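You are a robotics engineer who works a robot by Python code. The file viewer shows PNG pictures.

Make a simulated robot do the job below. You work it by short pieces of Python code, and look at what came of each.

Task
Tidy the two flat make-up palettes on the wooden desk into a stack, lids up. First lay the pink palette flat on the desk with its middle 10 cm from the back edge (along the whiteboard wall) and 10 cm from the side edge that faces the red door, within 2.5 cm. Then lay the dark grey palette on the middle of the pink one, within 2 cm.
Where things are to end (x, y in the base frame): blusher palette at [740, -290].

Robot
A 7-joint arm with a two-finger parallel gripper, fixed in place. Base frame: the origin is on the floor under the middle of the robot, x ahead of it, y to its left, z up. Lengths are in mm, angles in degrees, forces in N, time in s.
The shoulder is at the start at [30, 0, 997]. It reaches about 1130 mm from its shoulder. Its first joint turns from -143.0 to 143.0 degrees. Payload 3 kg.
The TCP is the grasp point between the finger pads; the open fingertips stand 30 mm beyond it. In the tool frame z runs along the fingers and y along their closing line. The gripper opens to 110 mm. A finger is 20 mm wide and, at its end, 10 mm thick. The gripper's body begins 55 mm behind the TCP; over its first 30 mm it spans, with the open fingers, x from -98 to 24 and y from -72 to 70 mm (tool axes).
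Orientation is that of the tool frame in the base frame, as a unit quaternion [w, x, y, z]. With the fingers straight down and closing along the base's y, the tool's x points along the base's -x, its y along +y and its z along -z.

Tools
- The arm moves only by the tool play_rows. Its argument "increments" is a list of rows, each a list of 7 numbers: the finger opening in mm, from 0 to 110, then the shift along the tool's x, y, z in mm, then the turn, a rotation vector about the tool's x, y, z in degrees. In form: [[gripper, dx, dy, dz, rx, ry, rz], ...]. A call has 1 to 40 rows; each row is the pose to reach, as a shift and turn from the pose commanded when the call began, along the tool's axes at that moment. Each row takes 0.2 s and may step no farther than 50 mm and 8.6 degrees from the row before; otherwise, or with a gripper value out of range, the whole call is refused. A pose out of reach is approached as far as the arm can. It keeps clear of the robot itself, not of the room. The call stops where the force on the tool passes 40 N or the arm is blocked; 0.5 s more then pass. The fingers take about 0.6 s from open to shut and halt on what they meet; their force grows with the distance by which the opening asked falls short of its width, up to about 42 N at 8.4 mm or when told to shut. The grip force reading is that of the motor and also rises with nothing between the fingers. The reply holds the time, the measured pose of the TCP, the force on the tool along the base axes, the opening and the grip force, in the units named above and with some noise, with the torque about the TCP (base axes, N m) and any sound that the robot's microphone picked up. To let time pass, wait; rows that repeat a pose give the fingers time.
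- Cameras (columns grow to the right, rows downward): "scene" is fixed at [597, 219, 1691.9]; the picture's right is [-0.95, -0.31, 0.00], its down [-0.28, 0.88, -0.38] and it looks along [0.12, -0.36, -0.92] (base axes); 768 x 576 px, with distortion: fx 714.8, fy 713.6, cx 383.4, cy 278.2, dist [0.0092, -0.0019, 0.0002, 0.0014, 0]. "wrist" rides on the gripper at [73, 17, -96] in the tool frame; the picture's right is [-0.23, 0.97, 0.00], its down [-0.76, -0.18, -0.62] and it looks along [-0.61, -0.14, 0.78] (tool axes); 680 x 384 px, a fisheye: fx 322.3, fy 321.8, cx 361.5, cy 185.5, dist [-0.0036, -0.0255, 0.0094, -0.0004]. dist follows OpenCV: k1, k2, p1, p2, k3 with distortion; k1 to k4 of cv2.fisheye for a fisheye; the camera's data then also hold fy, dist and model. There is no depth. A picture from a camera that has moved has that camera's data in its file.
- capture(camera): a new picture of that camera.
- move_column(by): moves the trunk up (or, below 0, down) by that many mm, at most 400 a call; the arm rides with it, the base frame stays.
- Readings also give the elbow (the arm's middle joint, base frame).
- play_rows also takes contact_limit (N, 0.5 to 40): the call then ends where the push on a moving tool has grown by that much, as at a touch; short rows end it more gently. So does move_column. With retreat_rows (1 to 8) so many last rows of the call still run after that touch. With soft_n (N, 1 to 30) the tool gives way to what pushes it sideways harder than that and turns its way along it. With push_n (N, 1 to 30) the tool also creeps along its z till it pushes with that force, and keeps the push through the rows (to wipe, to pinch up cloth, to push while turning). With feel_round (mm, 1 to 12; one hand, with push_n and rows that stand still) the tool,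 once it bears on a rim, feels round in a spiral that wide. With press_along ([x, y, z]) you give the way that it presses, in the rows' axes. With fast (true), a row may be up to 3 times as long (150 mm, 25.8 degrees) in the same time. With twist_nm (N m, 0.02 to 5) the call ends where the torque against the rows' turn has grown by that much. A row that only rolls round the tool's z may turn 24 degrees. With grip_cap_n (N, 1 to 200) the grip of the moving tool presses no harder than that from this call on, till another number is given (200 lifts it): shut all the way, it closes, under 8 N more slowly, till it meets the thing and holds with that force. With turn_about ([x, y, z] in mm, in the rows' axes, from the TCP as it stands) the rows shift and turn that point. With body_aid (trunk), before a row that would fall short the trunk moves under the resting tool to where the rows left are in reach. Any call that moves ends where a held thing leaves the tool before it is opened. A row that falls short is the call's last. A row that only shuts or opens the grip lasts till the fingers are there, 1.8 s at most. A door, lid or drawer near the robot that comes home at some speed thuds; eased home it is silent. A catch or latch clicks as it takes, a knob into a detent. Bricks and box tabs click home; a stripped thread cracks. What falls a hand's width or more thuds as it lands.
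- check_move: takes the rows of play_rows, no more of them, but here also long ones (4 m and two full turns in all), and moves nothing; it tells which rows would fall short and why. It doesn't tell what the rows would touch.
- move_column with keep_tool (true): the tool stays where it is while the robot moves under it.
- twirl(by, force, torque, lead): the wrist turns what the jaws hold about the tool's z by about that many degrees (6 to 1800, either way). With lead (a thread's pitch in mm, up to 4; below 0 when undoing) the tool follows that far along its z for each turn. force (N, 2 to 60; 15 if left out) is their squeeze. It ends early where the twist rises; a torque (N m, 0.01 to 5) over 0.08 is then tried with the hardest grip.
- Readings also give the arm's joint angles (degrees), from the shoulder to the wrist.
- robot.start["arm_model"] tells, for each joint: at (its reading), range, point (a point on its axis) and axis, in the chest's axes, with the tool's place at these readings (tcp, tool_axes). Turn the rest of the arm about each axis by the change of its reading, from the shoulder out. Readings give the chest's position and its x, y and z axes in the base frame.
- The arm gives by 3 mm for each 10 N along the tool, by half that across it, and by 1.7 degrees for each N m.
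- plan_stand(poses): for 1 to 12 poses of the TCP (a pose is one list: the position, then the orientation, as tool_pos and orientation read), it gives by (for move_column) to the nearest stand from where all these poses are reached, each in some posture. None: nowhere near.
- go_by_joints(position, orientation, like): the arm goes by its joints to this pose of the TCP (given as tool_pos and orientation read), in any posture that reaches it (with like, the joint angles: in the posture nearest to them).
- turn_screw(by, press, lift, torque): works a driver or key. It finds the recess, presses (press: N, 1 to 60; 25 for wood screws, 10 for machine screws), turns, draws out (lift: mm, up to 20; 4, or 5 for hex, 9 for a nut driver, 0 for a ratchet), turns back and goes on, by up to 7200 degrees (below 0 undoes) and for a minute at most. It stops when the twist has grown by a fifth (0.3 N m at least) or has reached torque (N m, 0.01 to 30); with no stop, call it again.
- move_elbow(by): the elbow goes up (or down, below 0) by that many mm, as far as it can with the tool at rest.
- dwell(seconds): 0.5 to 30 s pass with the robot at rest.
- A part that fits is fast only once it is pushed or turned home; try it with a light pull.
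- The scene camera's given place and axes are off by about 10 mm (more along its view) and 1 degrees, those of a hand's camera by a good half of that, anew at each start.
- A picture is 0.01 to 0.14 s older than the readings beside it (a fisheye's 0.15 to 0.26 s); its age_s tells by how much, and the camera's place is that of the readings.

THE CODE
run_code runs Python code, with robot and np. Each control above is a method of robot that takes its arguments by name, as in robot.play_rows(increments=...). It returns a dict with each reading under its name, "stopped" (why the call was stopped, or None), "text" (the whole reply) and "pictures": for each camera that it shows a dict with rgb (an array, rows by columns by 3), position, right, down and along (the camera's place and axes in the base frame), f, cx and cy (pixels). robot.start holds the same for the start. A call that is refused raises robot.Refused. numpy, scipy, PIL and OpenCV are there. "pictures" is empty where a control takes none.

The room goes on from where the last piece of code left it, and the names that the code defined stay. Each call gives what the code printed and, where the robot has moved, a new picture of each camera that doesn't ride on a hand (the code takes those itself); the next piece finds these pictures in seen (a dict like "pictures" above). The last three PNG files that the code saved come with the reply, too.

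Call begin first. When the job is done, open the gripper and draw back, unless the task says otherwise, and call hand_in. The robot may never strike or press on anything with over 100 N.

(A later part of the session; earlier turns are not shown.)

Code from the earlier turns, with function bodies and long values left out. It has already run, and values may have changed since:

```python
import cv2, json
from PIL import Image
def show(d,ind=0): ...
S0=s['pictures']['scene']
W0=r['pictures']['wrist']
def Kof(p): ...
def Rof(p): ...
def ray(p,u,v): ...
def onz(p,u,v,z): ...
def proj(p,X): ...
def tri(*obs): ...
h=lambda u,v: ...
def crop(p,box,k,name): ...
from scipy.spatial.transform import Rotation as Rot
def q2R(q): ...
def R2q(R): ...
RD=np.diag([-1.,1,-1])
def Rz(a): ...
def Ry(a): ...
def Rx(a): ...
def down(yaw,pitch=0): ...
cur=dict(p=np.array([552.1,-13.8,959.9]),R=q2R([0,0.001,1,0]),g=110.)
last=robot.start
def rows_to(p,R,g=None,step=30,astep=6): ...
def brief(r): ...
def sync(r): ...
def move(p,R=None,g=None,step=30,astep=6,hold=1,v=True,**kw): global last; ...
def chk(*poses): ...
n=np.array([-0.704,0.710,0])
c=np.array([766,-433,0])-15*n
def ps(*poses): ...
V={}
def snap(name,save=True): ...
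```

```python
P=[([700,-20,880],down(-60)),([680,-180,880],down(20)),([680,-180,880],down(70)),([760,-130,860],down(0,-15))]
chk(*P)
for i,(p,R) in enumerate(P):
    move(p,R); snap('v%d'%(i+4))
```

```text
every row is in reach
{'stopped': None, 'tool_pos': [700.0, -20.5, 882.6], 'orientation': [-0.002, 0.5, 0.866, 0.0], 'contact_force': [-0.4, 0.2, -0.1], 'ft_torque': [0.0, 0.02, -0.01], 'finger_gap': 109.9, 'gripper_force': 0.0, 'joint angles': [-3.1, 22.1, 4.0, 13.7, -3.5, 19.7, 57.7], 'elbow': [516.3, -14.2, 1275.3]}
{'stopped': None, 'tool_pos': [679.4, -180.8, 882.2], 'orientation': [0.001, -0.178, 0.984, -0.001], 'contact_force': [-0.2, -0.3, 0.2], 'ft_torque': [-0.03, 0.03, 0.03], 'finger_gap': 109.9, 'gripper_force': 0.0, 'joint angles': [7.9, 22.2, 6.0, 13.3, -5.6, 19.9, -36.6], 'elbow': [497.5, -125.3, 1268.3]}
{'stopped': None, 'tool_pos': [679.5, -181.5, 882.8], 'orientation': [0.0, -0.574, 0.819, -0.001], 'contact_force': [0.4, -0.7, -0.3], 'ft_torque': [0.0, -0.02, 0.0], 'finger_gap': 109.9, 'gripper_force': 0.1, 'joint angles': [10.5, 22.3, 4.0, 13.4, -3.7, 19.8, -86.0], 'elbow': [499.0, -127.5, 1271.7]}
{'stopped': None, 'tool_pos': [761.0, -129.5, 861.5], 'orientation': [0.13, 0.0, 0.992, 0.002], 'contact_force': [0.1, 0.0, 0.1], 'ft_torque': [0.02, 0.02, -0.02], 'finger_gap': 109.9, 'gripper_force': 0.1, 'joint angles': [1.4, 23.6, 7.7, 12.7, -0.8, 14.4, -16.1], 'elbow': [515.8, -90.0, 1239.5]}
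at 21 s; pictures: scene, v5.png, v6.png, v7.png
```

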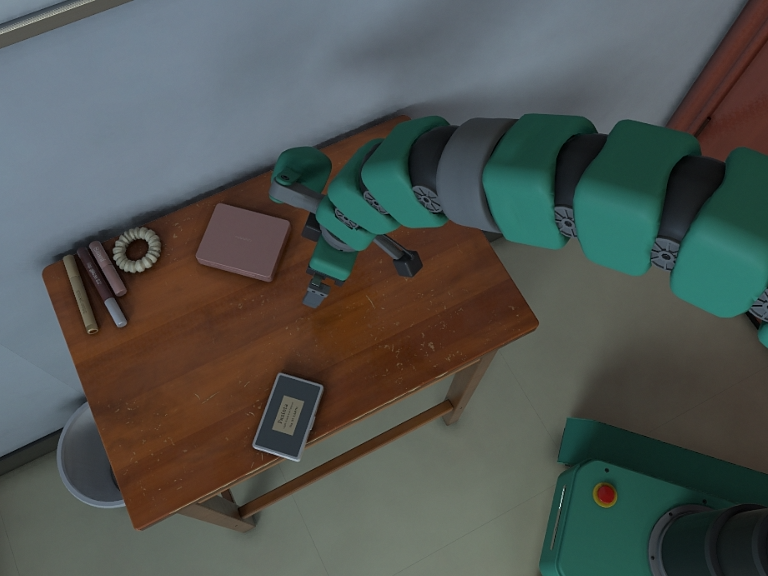

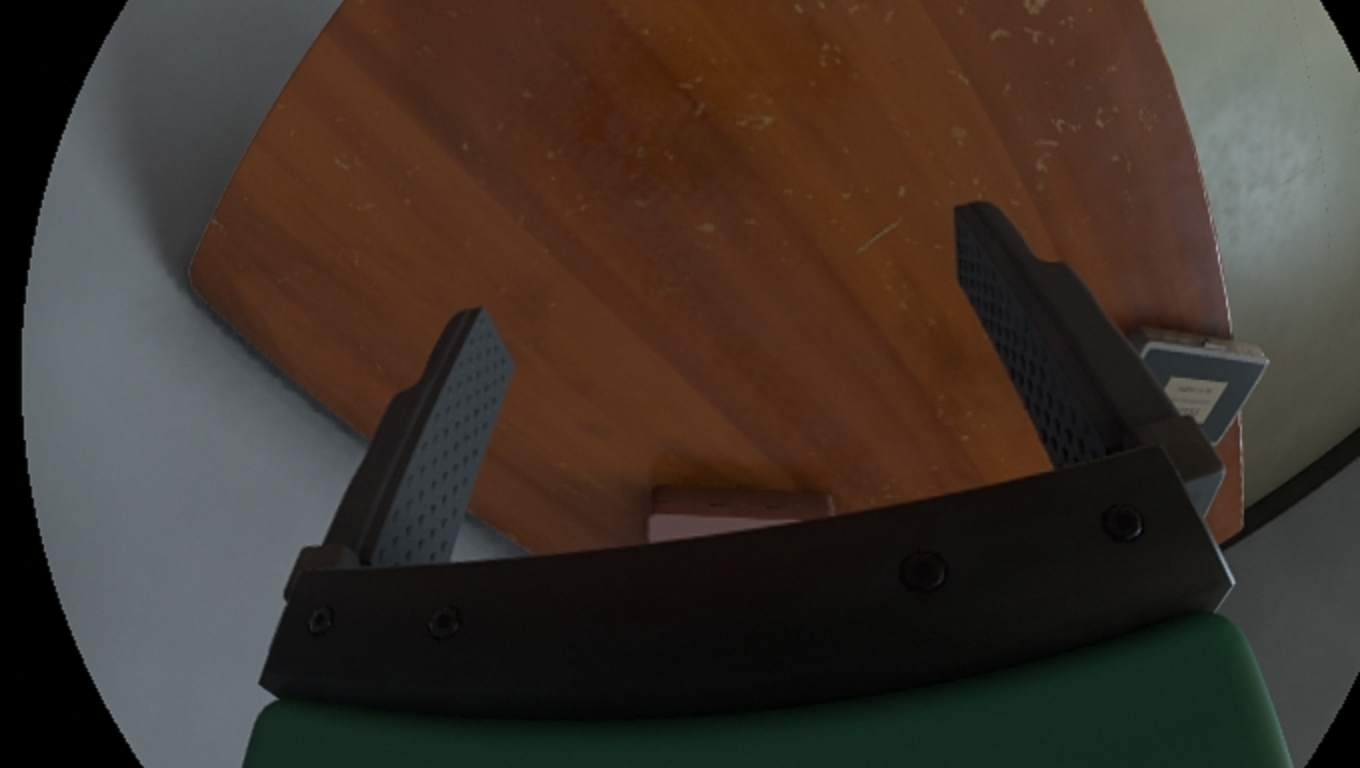

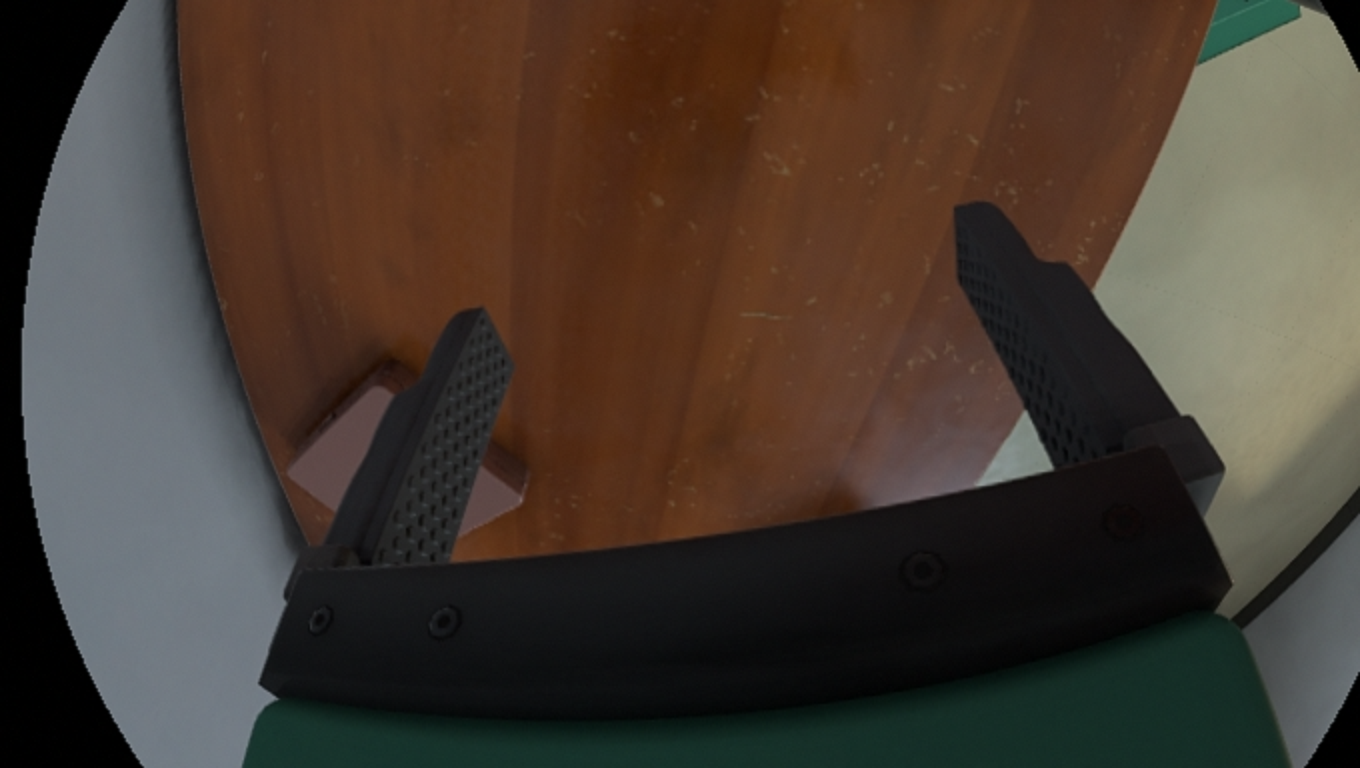

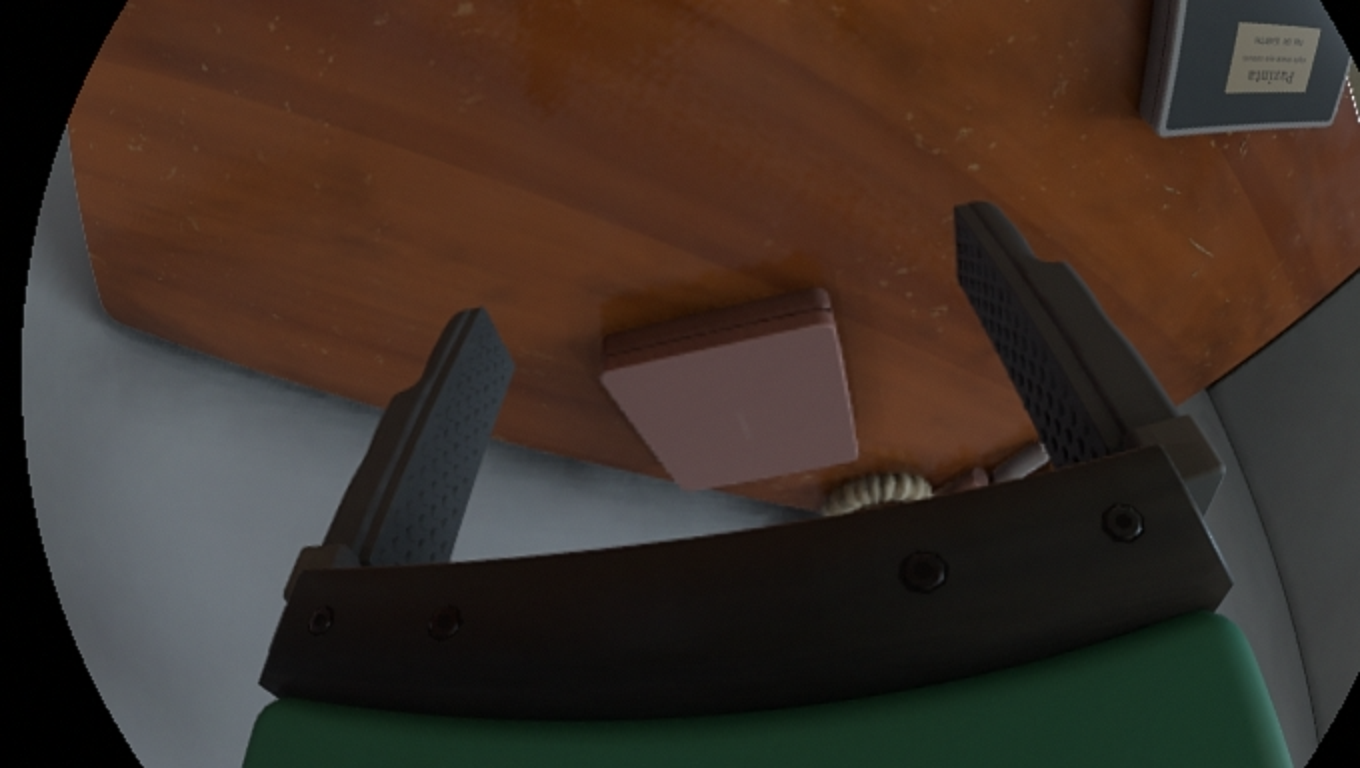

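```python
from scipy.optimize import least_squares
V['v0']=dict(w=W0,s=S0)
def corr(p,x):
    q=dict(p); R=Rof(p); q['position']=np.array(p['position'])+R@x[:3]
    R2=R@Rot.from_rotvec(x[3:6],degrees=True).as_matrix(); q['right'],q['down'],q['along']=R2.T; return q
X0,Y0,NX,NY=450,-480,800,800
gx,gy=np.meshgrid(np.arange(NX)+X0,np.arange(NY)+Y0)
wm=np.ones((768,1360),np.uint8)*255
for poly in ([(480,295),(525,365),(460,555),(1050,455),(945,280),(945,195),(1000,192),(1080,258),(1235,450),(1250,600),(1310,768),(230,768),(280,540),(385,385),(450,305)],):
    cv2.fillPoly(wm,[np.array(poly)],0)
yy,xx=np.mgrid[:768,:1360]; wm[np.hypot(xx-723,yy-371)>685]=0
wm=cv2.resize(wm,(680,384),interpolation=cv2.INTER_NEAREST)
def rect(p,z,mask=None):
    Pw=np.stack([gx.ravel(),gy.ravel(),np.full(gx.size,z)],1).astype(float)
    c=(Pw-p['position'])@Rof(p)
    uv=proj(p,Pw).astype(np.float32); uv[c[:,2]<=1]=-10
    uv=uv.reshape(NY,NX,2)
    im=cv2.remap(p['rgb'],uv[...,0],uv[...,1],cv2.INTER_CUBIC)
    m=cv2.remap(mask if mask is not None else np.full(p['rgb'].shape[:2],255,np.uint8),uv[...,0],uv[...,1],cv2.INTER_NEAREST)
    return im,m
names=['v%d'%i for i in range(8)]
SS=dict(V['v7']['s'])
def deskmask(im,m):
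    f=cv2.GaussianBlur(im,(0,0),3).astype(float)
    k=(f[...,0]>1.45*f[...,1])&(f[...,1]>1.15*f[...,2])&(m>0)
    return cv2.morphologyEx(k.astype(np.uint8),cv2.MORPH_CLOSE,np.ones((9,9)))&(m>0)
def hp(im):
    g=im[...,1].astype(np.float32); return cv2.GaussianBlur(g,(0,0),1.0)-cv2.GaussianBlur(g,(0,0),5)
def cams(x):
    d={n:corr(V[n]['w'],x[:6]) for n in names}; d['s']=corr(SS,x[6:12]); return d
raw={n:V[n]['w'] for n in names}; raw['s']=SS
def matches(x,sr,thr):
    C=cams(x);z=x[12];I={}
    for n,p in C.items():
        im,m=rect(p,z,None if n=='s' else wm); I[n]=(hp(im),cv2.erode(deskmask(im,m).astype(np.uint8),np.ones((41,41))))
    out=[];ks=list(C);H=18
    for i,a in enumerate(ks):
        for b in ks[i+1:]:
            mm=I[a][1]&I[b][1]; mm[:H+sr+1]=0;mm[-H-sr-1:]=0;mm[:,:H+sr+1]=0;mm[:,-H-sr-1:]=0
            pts=cv2.goodFeaturesToTrack(I[a][0],25,0.1,18,mask=mm,blockSize=7)
            if pts is None: continue
            for u,v in pts[:,0].astype(int):
                t=I[a][0][v-H:v+H+1,u-H:u+H+1]; s=I[b][0][v-H-sr:v+H+sr+1,u-H-sr:u+H+sr+1]
                cc=cv2.matchTemplate(s,t,cv2.TM_CCOEFF_NORMED); _,mx,_,(j,k)=cv2.minMaxLoc(cc)
                if mx<thr or j in(0,2*sr) or k in(0,2*sr): continue
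                dj=.5*(cc[k,j-1]-cc[k,j+1])/(cc[k,j-1]-2*mx+cc[k,j+1]); dk=.5*(cc[k-1,j]-cc[k+1,j])/(cc[k-1,j]-2*mx+cc[k+1,j])
                A=[u+X0,v+Y0,z];B=[u+X0+j+dj-sr,v+Y0+k+dk-sr,z]
                ra=ray(C[a],*proj(C[a],A)[0])[1]@Rof(C[a]); rb=ray(C[b],*proj(C[b],B)[0])[1]@Rof(C[b])
                out.append((a,b,ra,rb))
    return out
def fit(x,M,zprior=None):
    x00=x.copy()
    def res(x):
        C=cams(x);Rr={n:Rof(p) for n,p in C.items()};e=[]
        for a,b,ra,rb in M:
            da=Rr[a]@ra;db=Rr[b]@rb;oa=C[a]['position'];ob=C[b]['position']
            e+=list(((oa+da*(x[12]-oa[2])/da[2])-(ob+db*(x[12]-ob[2])/db[2]))[:2])
        pr=list(x[:3]/4*2)+list(x[3:6]/.5*2)+list(x[6:9]/10*2)+list(x[9:12]/1*2)
        if zprior: pr+=[(x[12]-zprior)*5]
        return np.array(e+pr)
    s=least_squares(res,x,loss='soft_l1',f_scale=1.0); e=s.fun[:2*len(M)]
    print(len(M),sum(m[1]=='s' for m in M),'med',np.median(np.abs(e)).round(2),s.x.round(2)); return s.x
xc=np.zeros(13);xc[12]=738
for sr,thr in((22,.65),(10,.6),(5,.6)):
    M=matches(xc,sr,thr); xc=fit(xc,M)
```

```text
290 73 med 0.48 [ 2.2200e+00 -2.2100e+00 -1.1600e+00 -5.0000e-01 -2.0000e-02  2.5000e-01
  1.4320e+01 -1.8900e+00 -6.6000e+00  1.4000e-01  5.2000e-01 -9.0000e-02
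  7.6778e+02]
521 119 med 0.48 [ 1.3800e+00 -3.7900e+00  4.4000e-01 -6.0000e-01  8.0000e-02  3.3000e-01
  1.2800e+00  2.5000e-01 -3.8400e+00  2.5000e-01  1.2800e+00 -1.1000e-01
  7.6614e+02]
524 121 med 0.48 [ 1.4500e+00 -3.8700e+00  4.5000e-01 -6.2000e-01  7.0000e-02  3.3000e-01
  1.4100e+00  3.9000e-01 -4.0000e+00  2.6000e-01  1.2700e+00 -1.1000e-01
  7.6612e+02]
at 21 s; pictures: none, as the robot has not moved
```

```python
C=cams(xc);ZD=xc[12]
print('grey',tri((C['s'],*h(646,770)),(C['v0'],*h(843,385)),(C['v1'],*h(1031,107)),(C['v3'],*h(668,249))))
print('grey',tri((C['s'],*h(558,746)),(C['v0'],*h(857,459)),(C['v1'],*h(1034,229)),(C['v3'],*h(706,363))))
print('grey',tri((C['s'],*h(503,893)),(C['v0'],*h(1008,428)),(C['v1'],*h(1193,204)),(C['v3'],*h(920,319))))
cs=lambda u,v:(180+(u+.5)/8-.5,185+(v+.5)/8-.5)
print('pink',tri((C['s'],*cs(305,135)),(C['v1'],*h(708,528)),(C['v7'],*h(683,491))))
print('pink',tri((C['s'],*cs(888,288)),(C['v1'],*h(652,407)),(C['v7'],*h(598,374))))
print('pink',tri((C['s'],*cs(720,738)),(C['v1'],*h(817,371)),(C['v7'],*h(833,320))))
print('pink',tri((C['s'],*cs(120,578)),(C['v1'],*h(846,499)),(C['v7'],*h(860,459))))
def grid(im):
    im=im.copy()
    for x in range(500,X0+NX,100): cv2.line(im,(x-X0,0),(x-X0,NY),(255,255,0),1); cv2.putText(im,str(x),(x-X0+2,12),0,.4,(255,255,0))
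    for y in range(-400,Y0+NY,100): cv2.line(im,(0,y-Y0),(NX,y-Y0),(255,255,0),1); cv2.putText(im,str(y),(2,y-Y0-2),0,.4,(255,255,0))
    return im
ims=[grid(rect(C[n],ZD)[0]) for n in ('s','v1','v2','v5')]
Image.fromarray(np.vstack([np.hstack(ims[:2]),np.hstack(ims[2:])])).save('a.png')
```

```text
grey (array([721. ,  18.2, 778.9]), [1.6, 0.5, 1.1, 0.7])
grey (array([782.5,  19.6, 779.9]), [0.4, 0.7, 0.7, 0.3])
grey (array([780.5, 119.7, 780.9]), [0.7, 0.3, 0.4, 0.9])
pink (array([ 954.6, -189.3,  785.6]), [0.5, 1.8, 1.4])
pink (array([ 843.8, -191.8,  786.9]), [0.7, 0.8, 0.4])
pink (array([ 841.4, -102.3,  784.9]), [0.5, 1.5, 1.1])
pink (array([950.8, -98. , 785.1]), [0.8, 1.3, 0.6])
at 21 s; pictures: a.png
```

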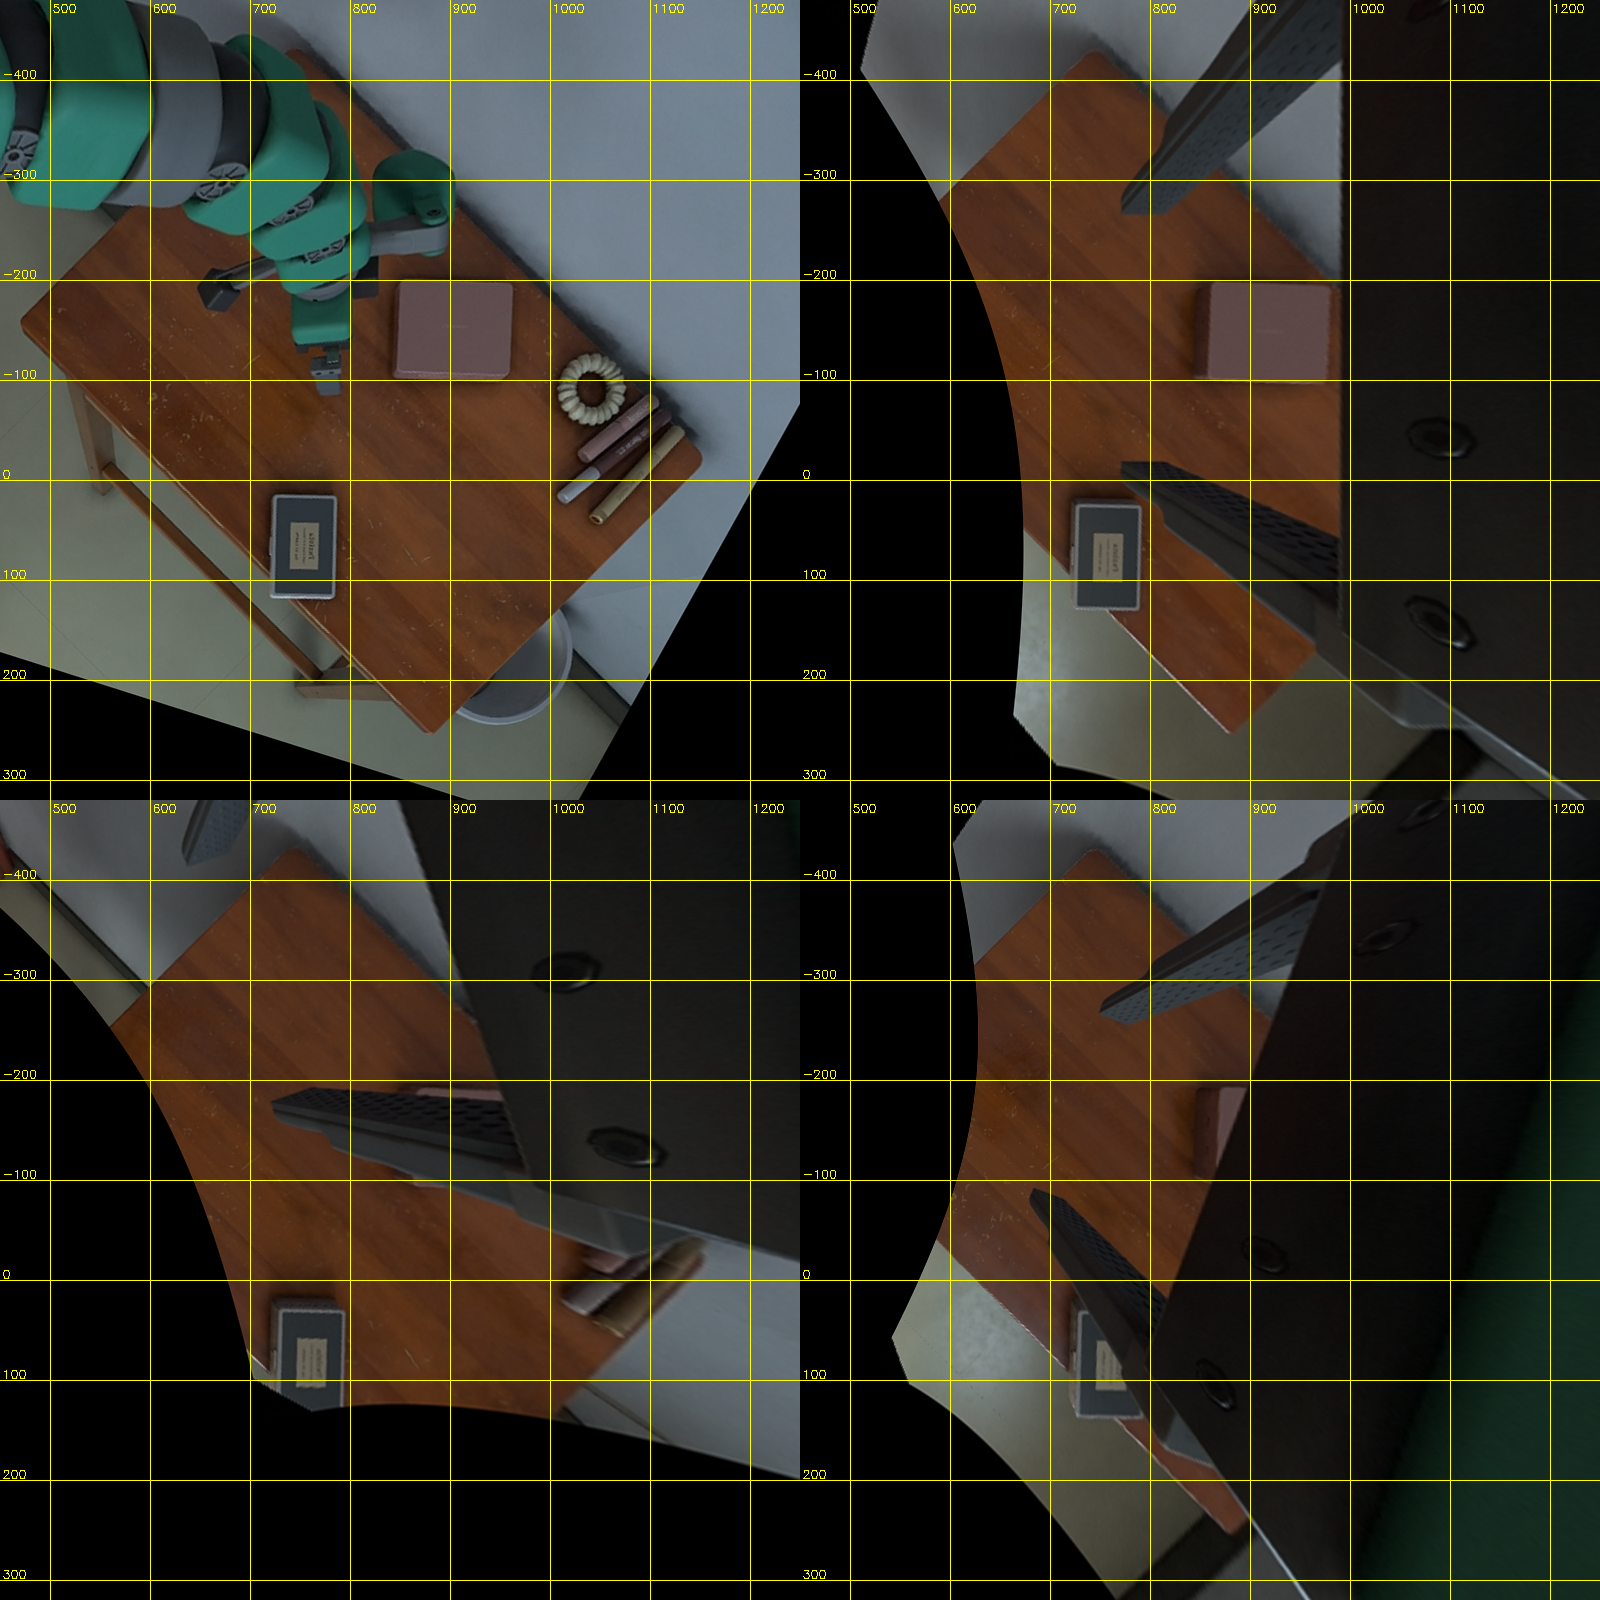

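```python
for lean in (25,30,35):
    print('lean',lean)
    chk(([800,-146,860],down(2,-lean)),([870,-146,850],down(2,-lean)),([888,-146,798],down(2,-lean)))
    for yaw in (0,20,45,-45):
        p=np.array([740,-290,798])-10*np.array([np.cos(np.radians(yaw)),np.sin(np.radians(yaw)),0])
        print(' place',yaw,end=' ');chk((p+[0,0,50],down(yaw,-lean)),(p,down(yaw,-lean)))
for yaw in (91,-89):
    print('grey',yaw,end=' ');chk(([751,69,860],down(yaw)),([751,69,798],down(yaw)))
for yaw in (45,-135,135,-45):
    print('greyplace',yaw,end=' ');chk(([700,-200,860],down(yaw/2)),([740,-290,860],down(yaw)),([740,-290,818],down(yaw)))
    print(ps(([740,-290,860],down(yaw)),([740,-290,818],down(yaw))))
```

```text
lean 25
would fall short: row 3 (row 3: the arm can't take that pose from this posture; short by 16.0 mm and 0.0 degrees; the last pose is in reach with the trunk moved by -50.0 mm; with body_aid the robot looks for a place from which the rows are in reach)
 place 0 every row is in reach
 place 20 every row is in reach
 place 45 every row is in reach
 place -45 every row is in reach
lean 30
every row is in reach
 place 0 every row is in reach
 place 20 every row is in reach
 place 45 every row is in reach
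 place -45 every row is in reach
lean 35
every row is in reach
 place 0 every row is in reach
 place 20 every row is in reach
 place 45 every row is in reach
 place -45 every row is in reach
grey 91 every row is in reach
grey -89 every row is in reach
greyplace 45 every row is in reach
by: 0.0
greyplace -135 every row is in reach
by: 0.0
greyplace 135 every row is in reach
by: 0.0
greyplace -45 every row is in reach
by: 0.0
at 21 s; pictures: scene
```

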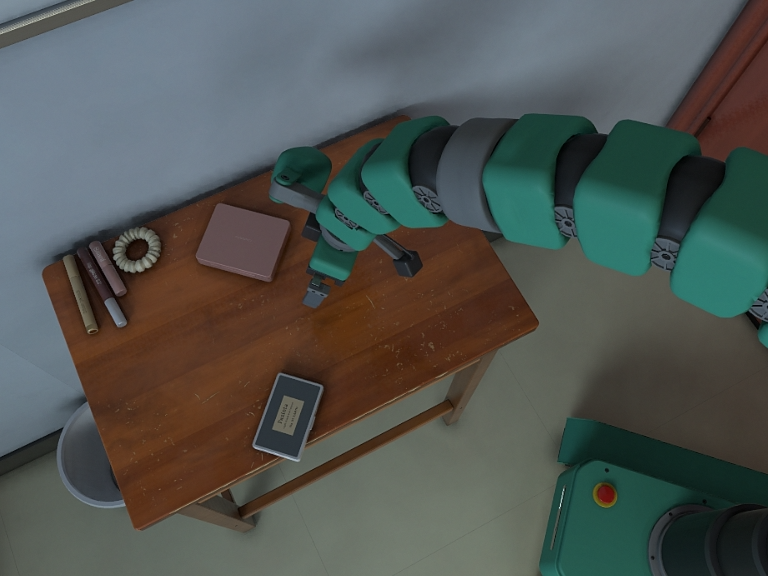

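```python
V['v0']['p']=np.array([552.1,-13.8,959.9]);V['v0']['R']=q2R([0,0.001,1,0])
def boxpts(lo,hi): return np.array([[x,y,z] for x in(lo[0],hi[0]) for y in (lo[1],hi[1]) for z in (lo[2],hi[2])],float)
tiles=[]
for n in names:
    s=corr(V[n]['s'],xc[6:12]); T=lambda X:V[n]['p']+np.atleast_2d(X)@V[n]['R'].T
    c=proj(s,T([0,0,-80]))[0].astype(int); k=2
    im=np.array(Image.fromarray(s['rgb']).crop((c[0]-110,c[1]-110,c[0]+110,c[1]+110)).resize((440,440),Image.BICUBIC))
    f=lambda X:tuple(((proj(s,T(X))[0]-c+110+.5)*k-.5).round().astype(int))
    B=boxpts((-115,-30,-125),(-45,30,-60))
    for i in range(8):
        for j in (1,2,4):
            if not i&j: cv2.line(im,f(B[i]),f(B[i|j]),(255,255,0),1)
    for X in ([0,55,30],[0,-55,30],[73,17,-96]): cv2.circle(im,f(X),3,(255,0,0),-1)
    tiles.append(im)
Image.fromarray(np.vstack([np.hstack(tiles[:4]),np.hstack(tiles[4:])])).save('a.png')
```

```text
at 21 s; pictures: a.png
```

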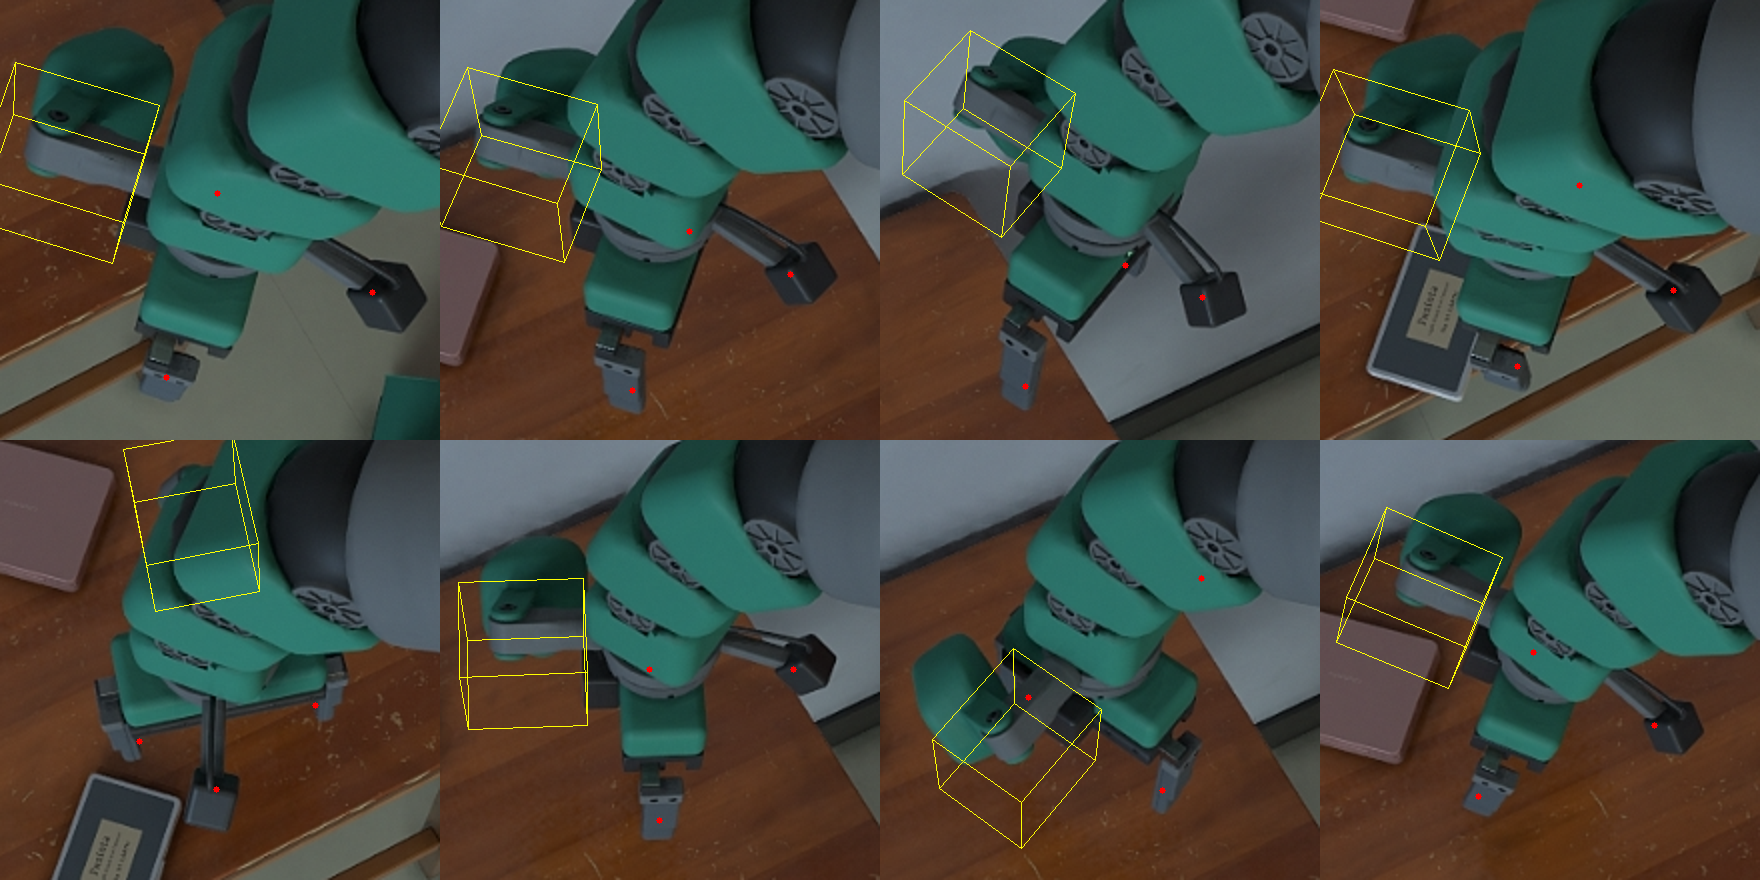

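```python
vx=np.stack(np.meshgrid(np.arange(-130,-30,3.),np.arange(-100,60,3.),np.arange(-170,-54,3.),indexing='ij'),-1).reshape(-1,3)
keep=~((vx[:,2]>-85)&((vx[:,0]<-98)|(vx[:,1]<-72)))
for n in names:
    s=corr(V[n]['s'],xc[6:12]); f=cv2.GaussianBlur(s['rgb'],(0,0),.7).astype(float)
    bg=(f[...,0]>1.25*f[...,1])|((f[...,2]>95)&(f[...,2]>f[...,1])&(f[...,0]>80))
    bg=cv2.morphologyEx(bg.astype(np.uint8),cv2.MORPH_OPEN,np.ones((3,3)))>0
    uv=proj(s,V[n]['p']+vx@V[n]['R'].T).round().astype(int)
    keep&=~bg[uv[:,1],uv[:,0]]
HB=vx[keep]
for z in np.unique(HB[:,2])[::-3]:
    k=HB[HB[:,2]==z]; print(z,k[:,:2].min(0),k[:,:2].max(0))
nw=np.array([-.7071,.7071,0]);cn=np.array([742,-434,0])
body=np.vstack([HB,boxpts((-24,-72,-110),(24,72,-55)),boxpts((-10,-72,-55),(10,72,30)),boxpts((60,3,-122),(100,37,-85))])
def clear(p,R):
    X=np.array(p)+body@R.T; d=(X-cn)@nw; return round(d.min(),1),body[d.argmin()],round(X[:,2].min()-ZD,1)
for lean in (30,35,40): print(lean,clear([875,-146,798],down(2,-lean)))
# wall: top of skirting seen in scene and in wrist v2
def plane(p,a,b):
    o,d1=ray(p,*a);_,d2=ray(p,*b);n=np.cross(d1,d2);return o,n/np.linalg.norm(n)
print(tri((C['s'],*h(1290,314)),(C['v2'],*h(251,93)),(C['v0'],*h(175,37))))
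X=tri((C['s'],*h(1290,314)),(C['v2'],*h(251,93)),(C['v0'],*h(175,37)))[0];print('wall off',(X-cn)@nw)
```

```text
-56.0 [-91. -70.] [-31.  11.]
-65.0 [-97. -70.] [-31.  17.]
-74.0 [-97. -70.] [-31.  20.]
-83.0 [-97. -70.] [-31.  26.]
-92.0 [-103.  -76.] [-31.  29.]
-101.0 [-103.  -73.] [-31.  32.]
-110.0 [-100.  -67.] [-31.  32.]
-119.0 [-97. -61.] [-31.  35.]
-128.0 [-97. -55.] [-31.  38.]
-137.0 [-91. -49.] [-31.  41.]
-146.0 [-85. -34.] [-31.  38.]
-155.0 [-79. -34.] [-31.  35.]
-164.0 [-76. -28.] [-31.  32.]
30 (np.float64(29.1), array([-82., -70., -56.]), np.float64(0.9))
35 (np.float64(34.5), array([-82., -70., -56.]), np.float64(1.6))
40 (np.float64(38.6), array([-10., -72.,  30.]), np.float64(2.5))
(array([ 215.5, -994.7,   68.1]), [6.5, 1.5, 6.4])
wall off -24.18282000000003
at 21 s; pictures: none, as the robot has not moved
```

```python
RG=down(1.8,-35)
move([780,-149,830],RG)
move([780,-149,808],RG,step=10)
r=move([780,-149,788],RG,step=1.0,hold=0,contact_limit=2.5)
print(robot.dwell(seconds=0.6)['text'])
```

```text
{'stopped': None, 'tool_pos': [780.7, -148.0, 832.6], 'orientation': [0.301, -0.016, 0.953, 0.004], 'contact_force': [-0.5, -0.6, -0.8], 'ft_torque': [0.01, 0.01, 0.02], 'finger_gap': 109.9, 'gripper_force': 0.0, 'joint angles': [-10.9, 23.7, 21.0, 15.2, 25.7, 5.0, -57.9], 'elbow': [485.0, -111.0, 1201.2]}
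{'stopped': None, 'tool_pos': [779.4, -148.5, 808.9], 'orientation': [0.3, -0.015, 0.954, 0.003], 'contact_force': [-0.3, 0.3, 0.4], 'ft_torque': [-0.02, 0.02, 0.0], 'finger_gap': 109.9, 'gripper_force': 0.0, 'joint angles': [-15.0, 25.0, 23.5, 14.1, 30.6, 5.7, -63.0], 'elbow': [487.8, -101.1, 1180.7]}
!! time: 26.9
tool_pos: [780.1, -149.9, 799.6]
orientation: [0.301, -0.014, 0.954, 0.004]
contact_force: [0.9, 0.0, 0.8]
ft_torque: [0.11, -0.01, -0.02]
finger_gap: 109.9
gripper_force: 0.0
joint angles: [-16.6, 25.6, 24.4, 13.5, 33.0, 6.1, -64.9]
elbow: [488.0, -95.3, 1171.0]
joints allow a turn about the tool's z of: [250.0, -110.0]
trunk travel left (down, up): [-375.0, 115.0]
chest position: [1.6, 0.8, 1079.9]
chest axes: [[1.0, 0.0, -0.0008], [0.0, 1.0, 0.0], [0.0008, 0.0, 1.0]]
stopped in row 13: the force on the tool changed by as much as was asked; the commanded pose now lies on the row's line, as far along as the tool got
time: 27.5
tool_pos: [780.1, -150.0, 799.6]
orientation: [0.301, -0.014, 0.954, 0.004]
contact_force: [1.4, -0.3, 1.6]
mean force: [0.01, 0.09, 0.46]
ft_torque: [0.01, -0.04, -0.01]
finger_gap: 109.9
gripper_force: 0.0
joint angles: [-16.6, 25.6, 24.4, 13.5, 33.0, 6.1, -64.9]
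elbow: [488.0, -95.3, 1171.0]
trunk travel left (down, up): [-375.0, 115.0]
chest position: [1.6, 0.8, 1079.9]
chest axes: [[1.0, 0.0, -0.0007], [0.0, 1.0, 0.0], [0.0007, 0.0, 1.0]]
at 28 s; pictures: scene
```

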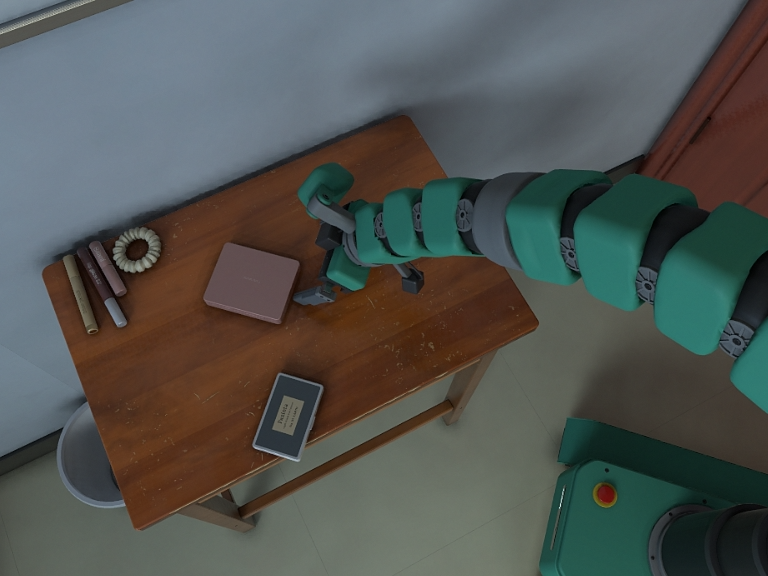

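```python
snap('v8')
move([770,-130,850],RG,step=15); snap('v9')
s=corr(V['v9']['s'],xc[6:12]); w=corr(V['v9']['w'],xc[:6])
a=grid(rect(corr(S0,xc[6:12]),786)[0]);b=grid(rect(s,786)[0])
Image.fromarray(np.hstack([a[150:650,250:750],b[150:650,250:750]])).resize((2000,1000),Image.BICUBIC).save('a.png')
```

```text
{'stopped': None, 'tool_pos': [770.1, -128.9, 851.2], 'orientation': [0.301, -0.018, 0.953, 0.005], 'contact_force': [0.3, -0.5, 0.0], 'ft_torque': [-0.01, 0.0, -0.04], 'finger_gap': 109.9, 'gripper_force': 0.0, 'joint angles': [-7.9, 22.0, 18.7, 17.5, 23.7, 3.3, -55.3], 'elbow': [479.7, -111.8, 1223.3]}
at 30 s; pictures: scene, v8.png, v9.png, a.png
```

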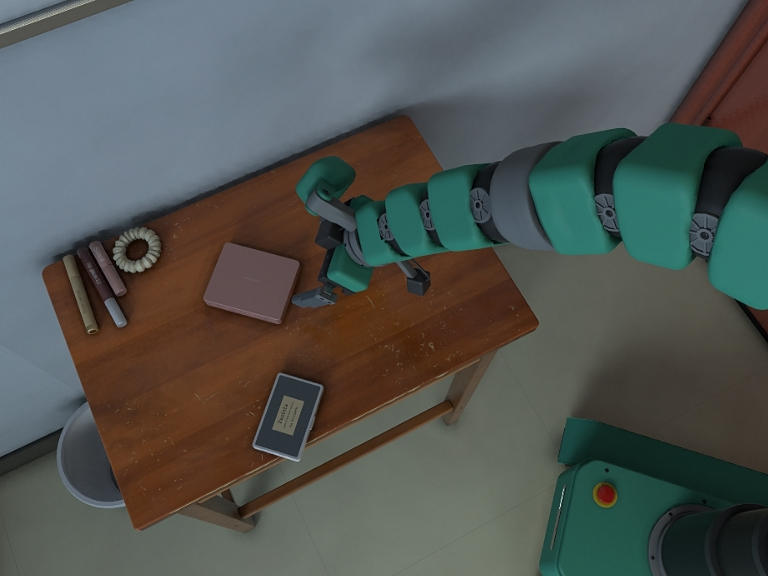

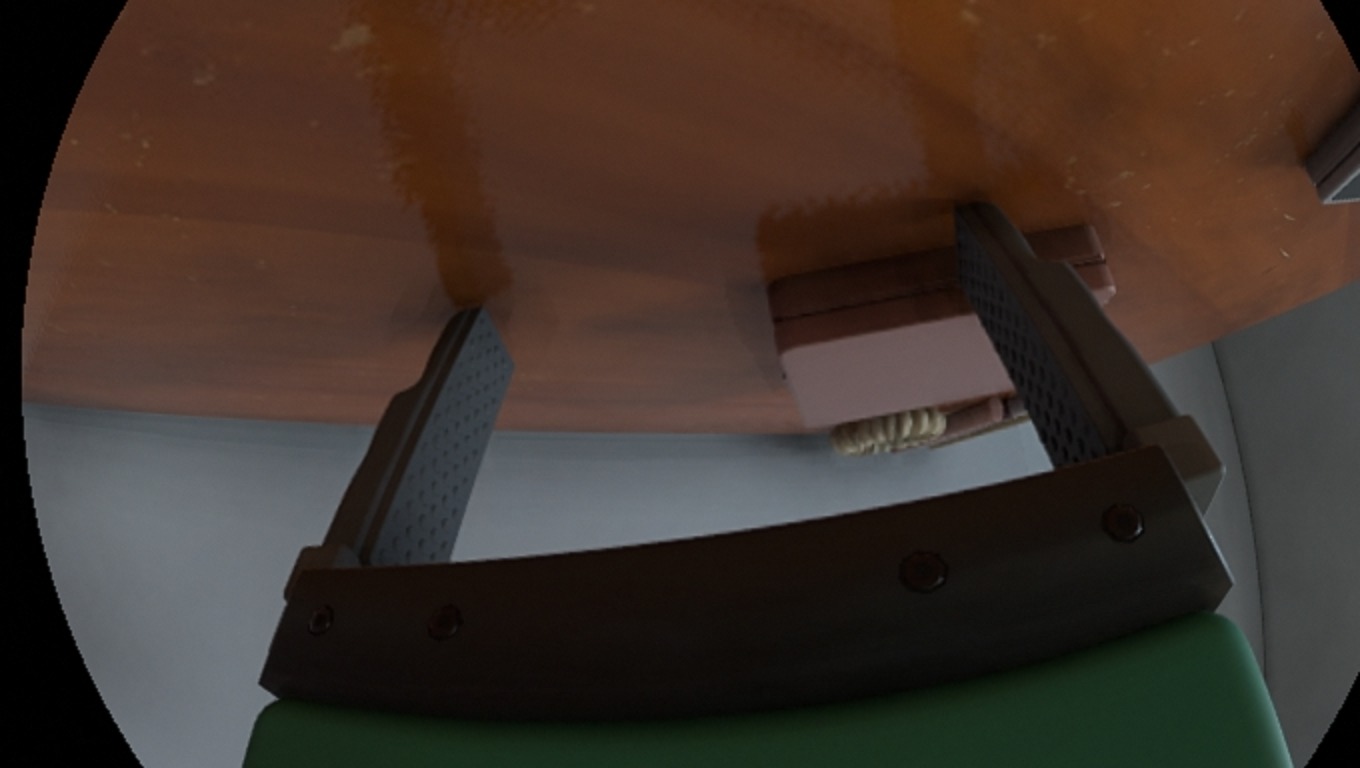

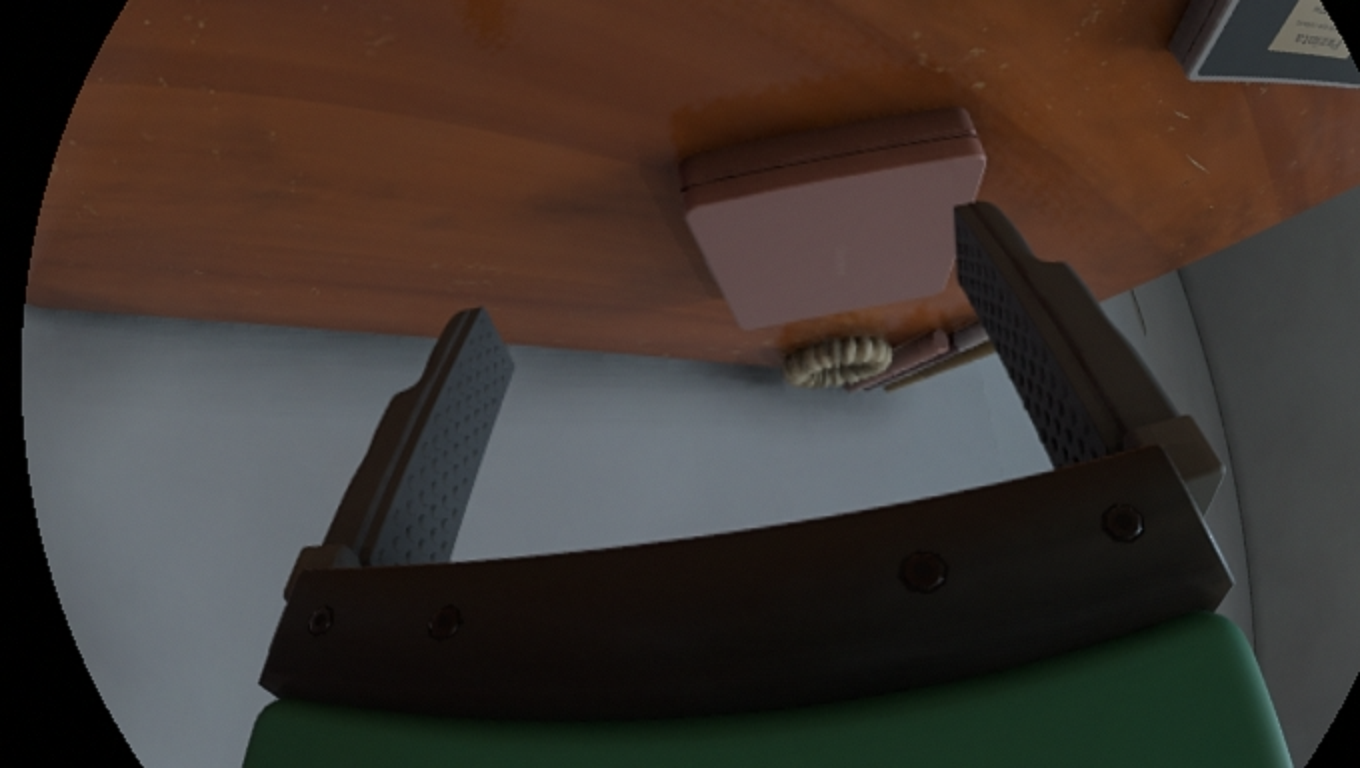

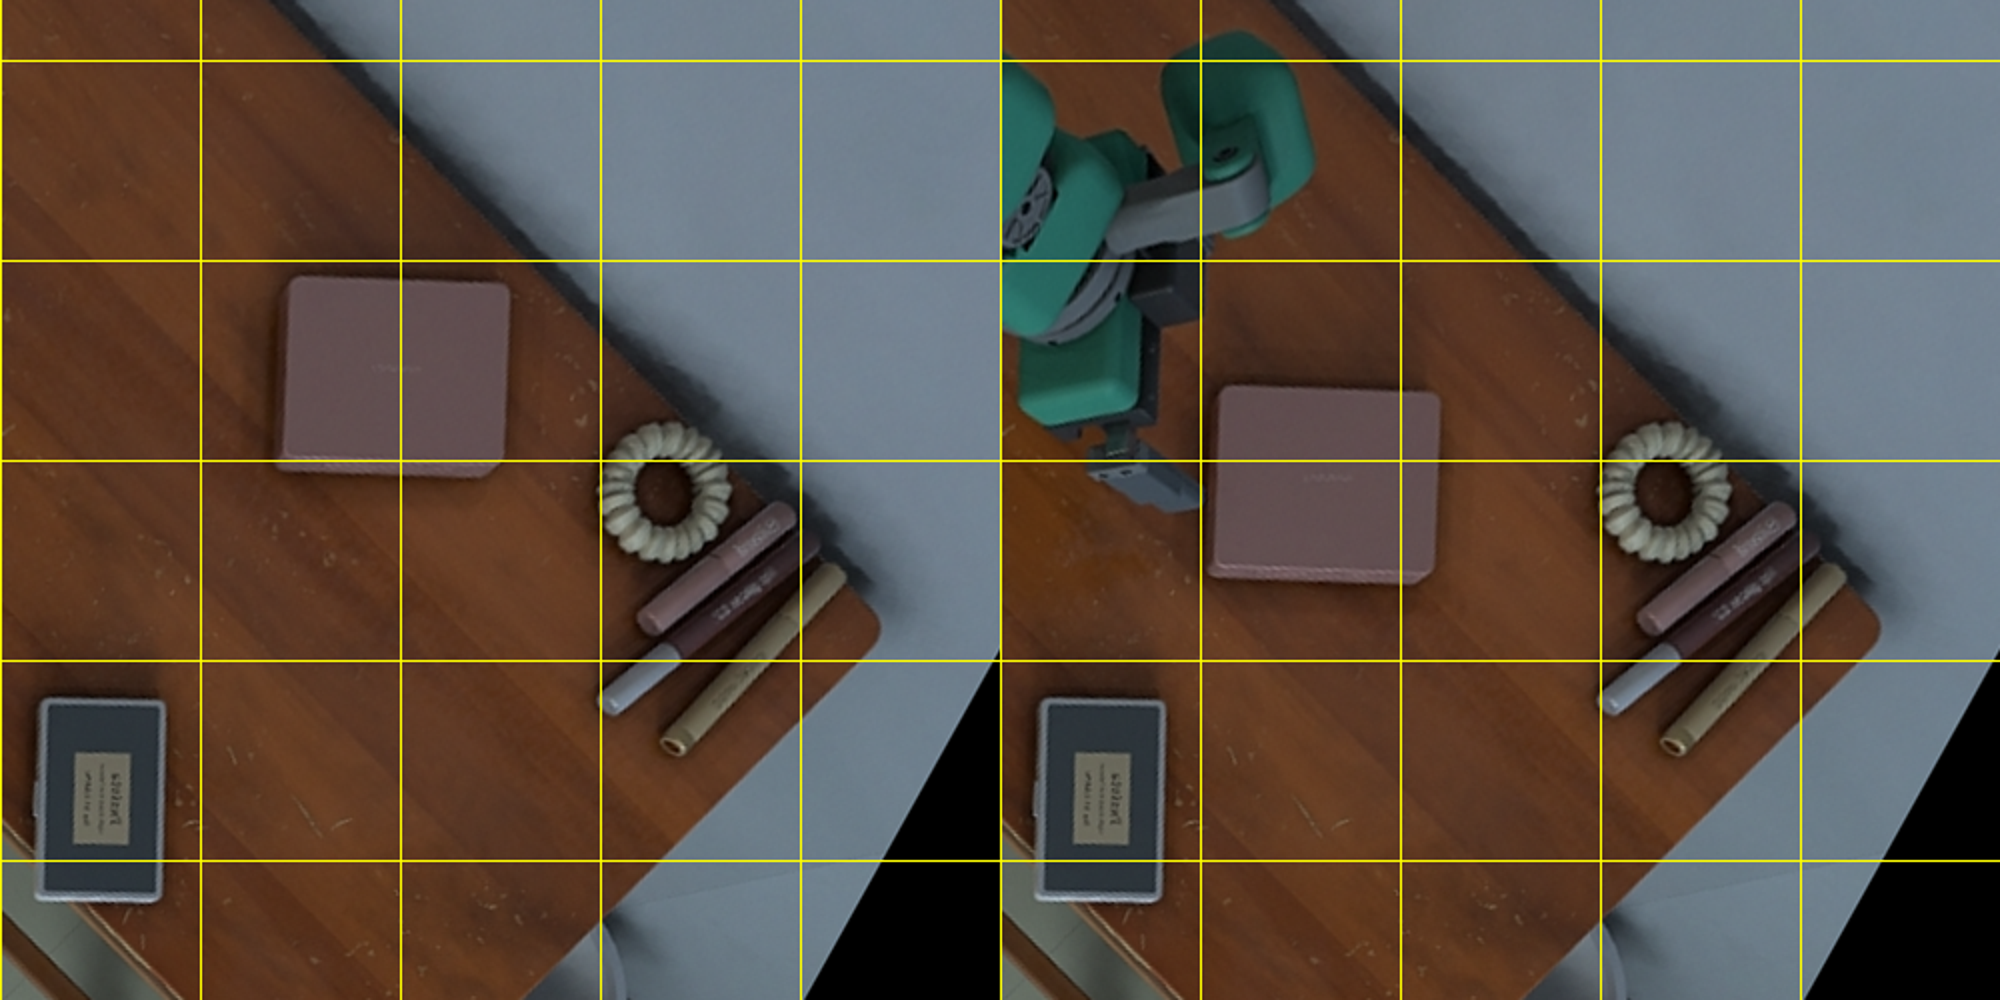

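```python
PC=np.array([864,-90.])
ax=np.array([np.cos(np.radians(1.8)),np.sin(np.radians(1.8))])
gp=PC-13*ax
chk(([*gp,835],RG),([*gp,802],RG))
move([*gp,835],RG,step=15); snap('v10',False)
def rectpts(c,L,W,yaw,z):
    R=Rz(yaw)[:2,:2]; return np.array([[*(c+R@[a*L/2,b*W/2]),z] for a,b in((-1,-1),(1,-1),(1,1),(-1,1))])
def overlay(p,polys,name,k=2,box=None):
    im=np.array(Image.fromarray(p['rgb']).resize((p['rgb'].shape[1]*k,p['rgb'].shape[0]*k),Image.BICUBIC))
    for P in polys:
        pts=np.vstack([np.linspace(P[i],P[(i+1)%len(P)],12) for i in range(len(P))])
        cv2.polylines(im,[((proj(p,pts)+.5)*k-.5).round().astype(np.int32)],True,(0,255,255),1)
    im=Image.fromarray(im)
    if box: im=im.crop([b*k for b in box])
    im.save(name)
overlay(corr(V['v10']['w'],xc[:6]),[rectpts(PC,111,91,1.8,786)],'a.png')
overlay(corr(V['v10']['s'],xc[6:12]),[rectpts(PC,111,91,1.8,786)],'b.png',5,(170,160,390,360))
```

```text
every row is in reach
{'stopped': None, 'tool_pos': [850.5, -89.0, 835.5], 'orientation': [0.3, -0.017, 0.954, 0.006], 'contact_force': [0.1, 0.1, 0.3], 'ft_torque': [-0.04, 0.0, 0.0], 'finger_gap': 109.9, 'gripper_force': 0.0, 'joint angles': [-6.6, 26.7, 11.1, 11.2, 18.3, 7.4, -33.4], 'elbow': [530.2, -58.4, 1177.3]}
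at 32 s; pictures: scene, a.png, b.png
```

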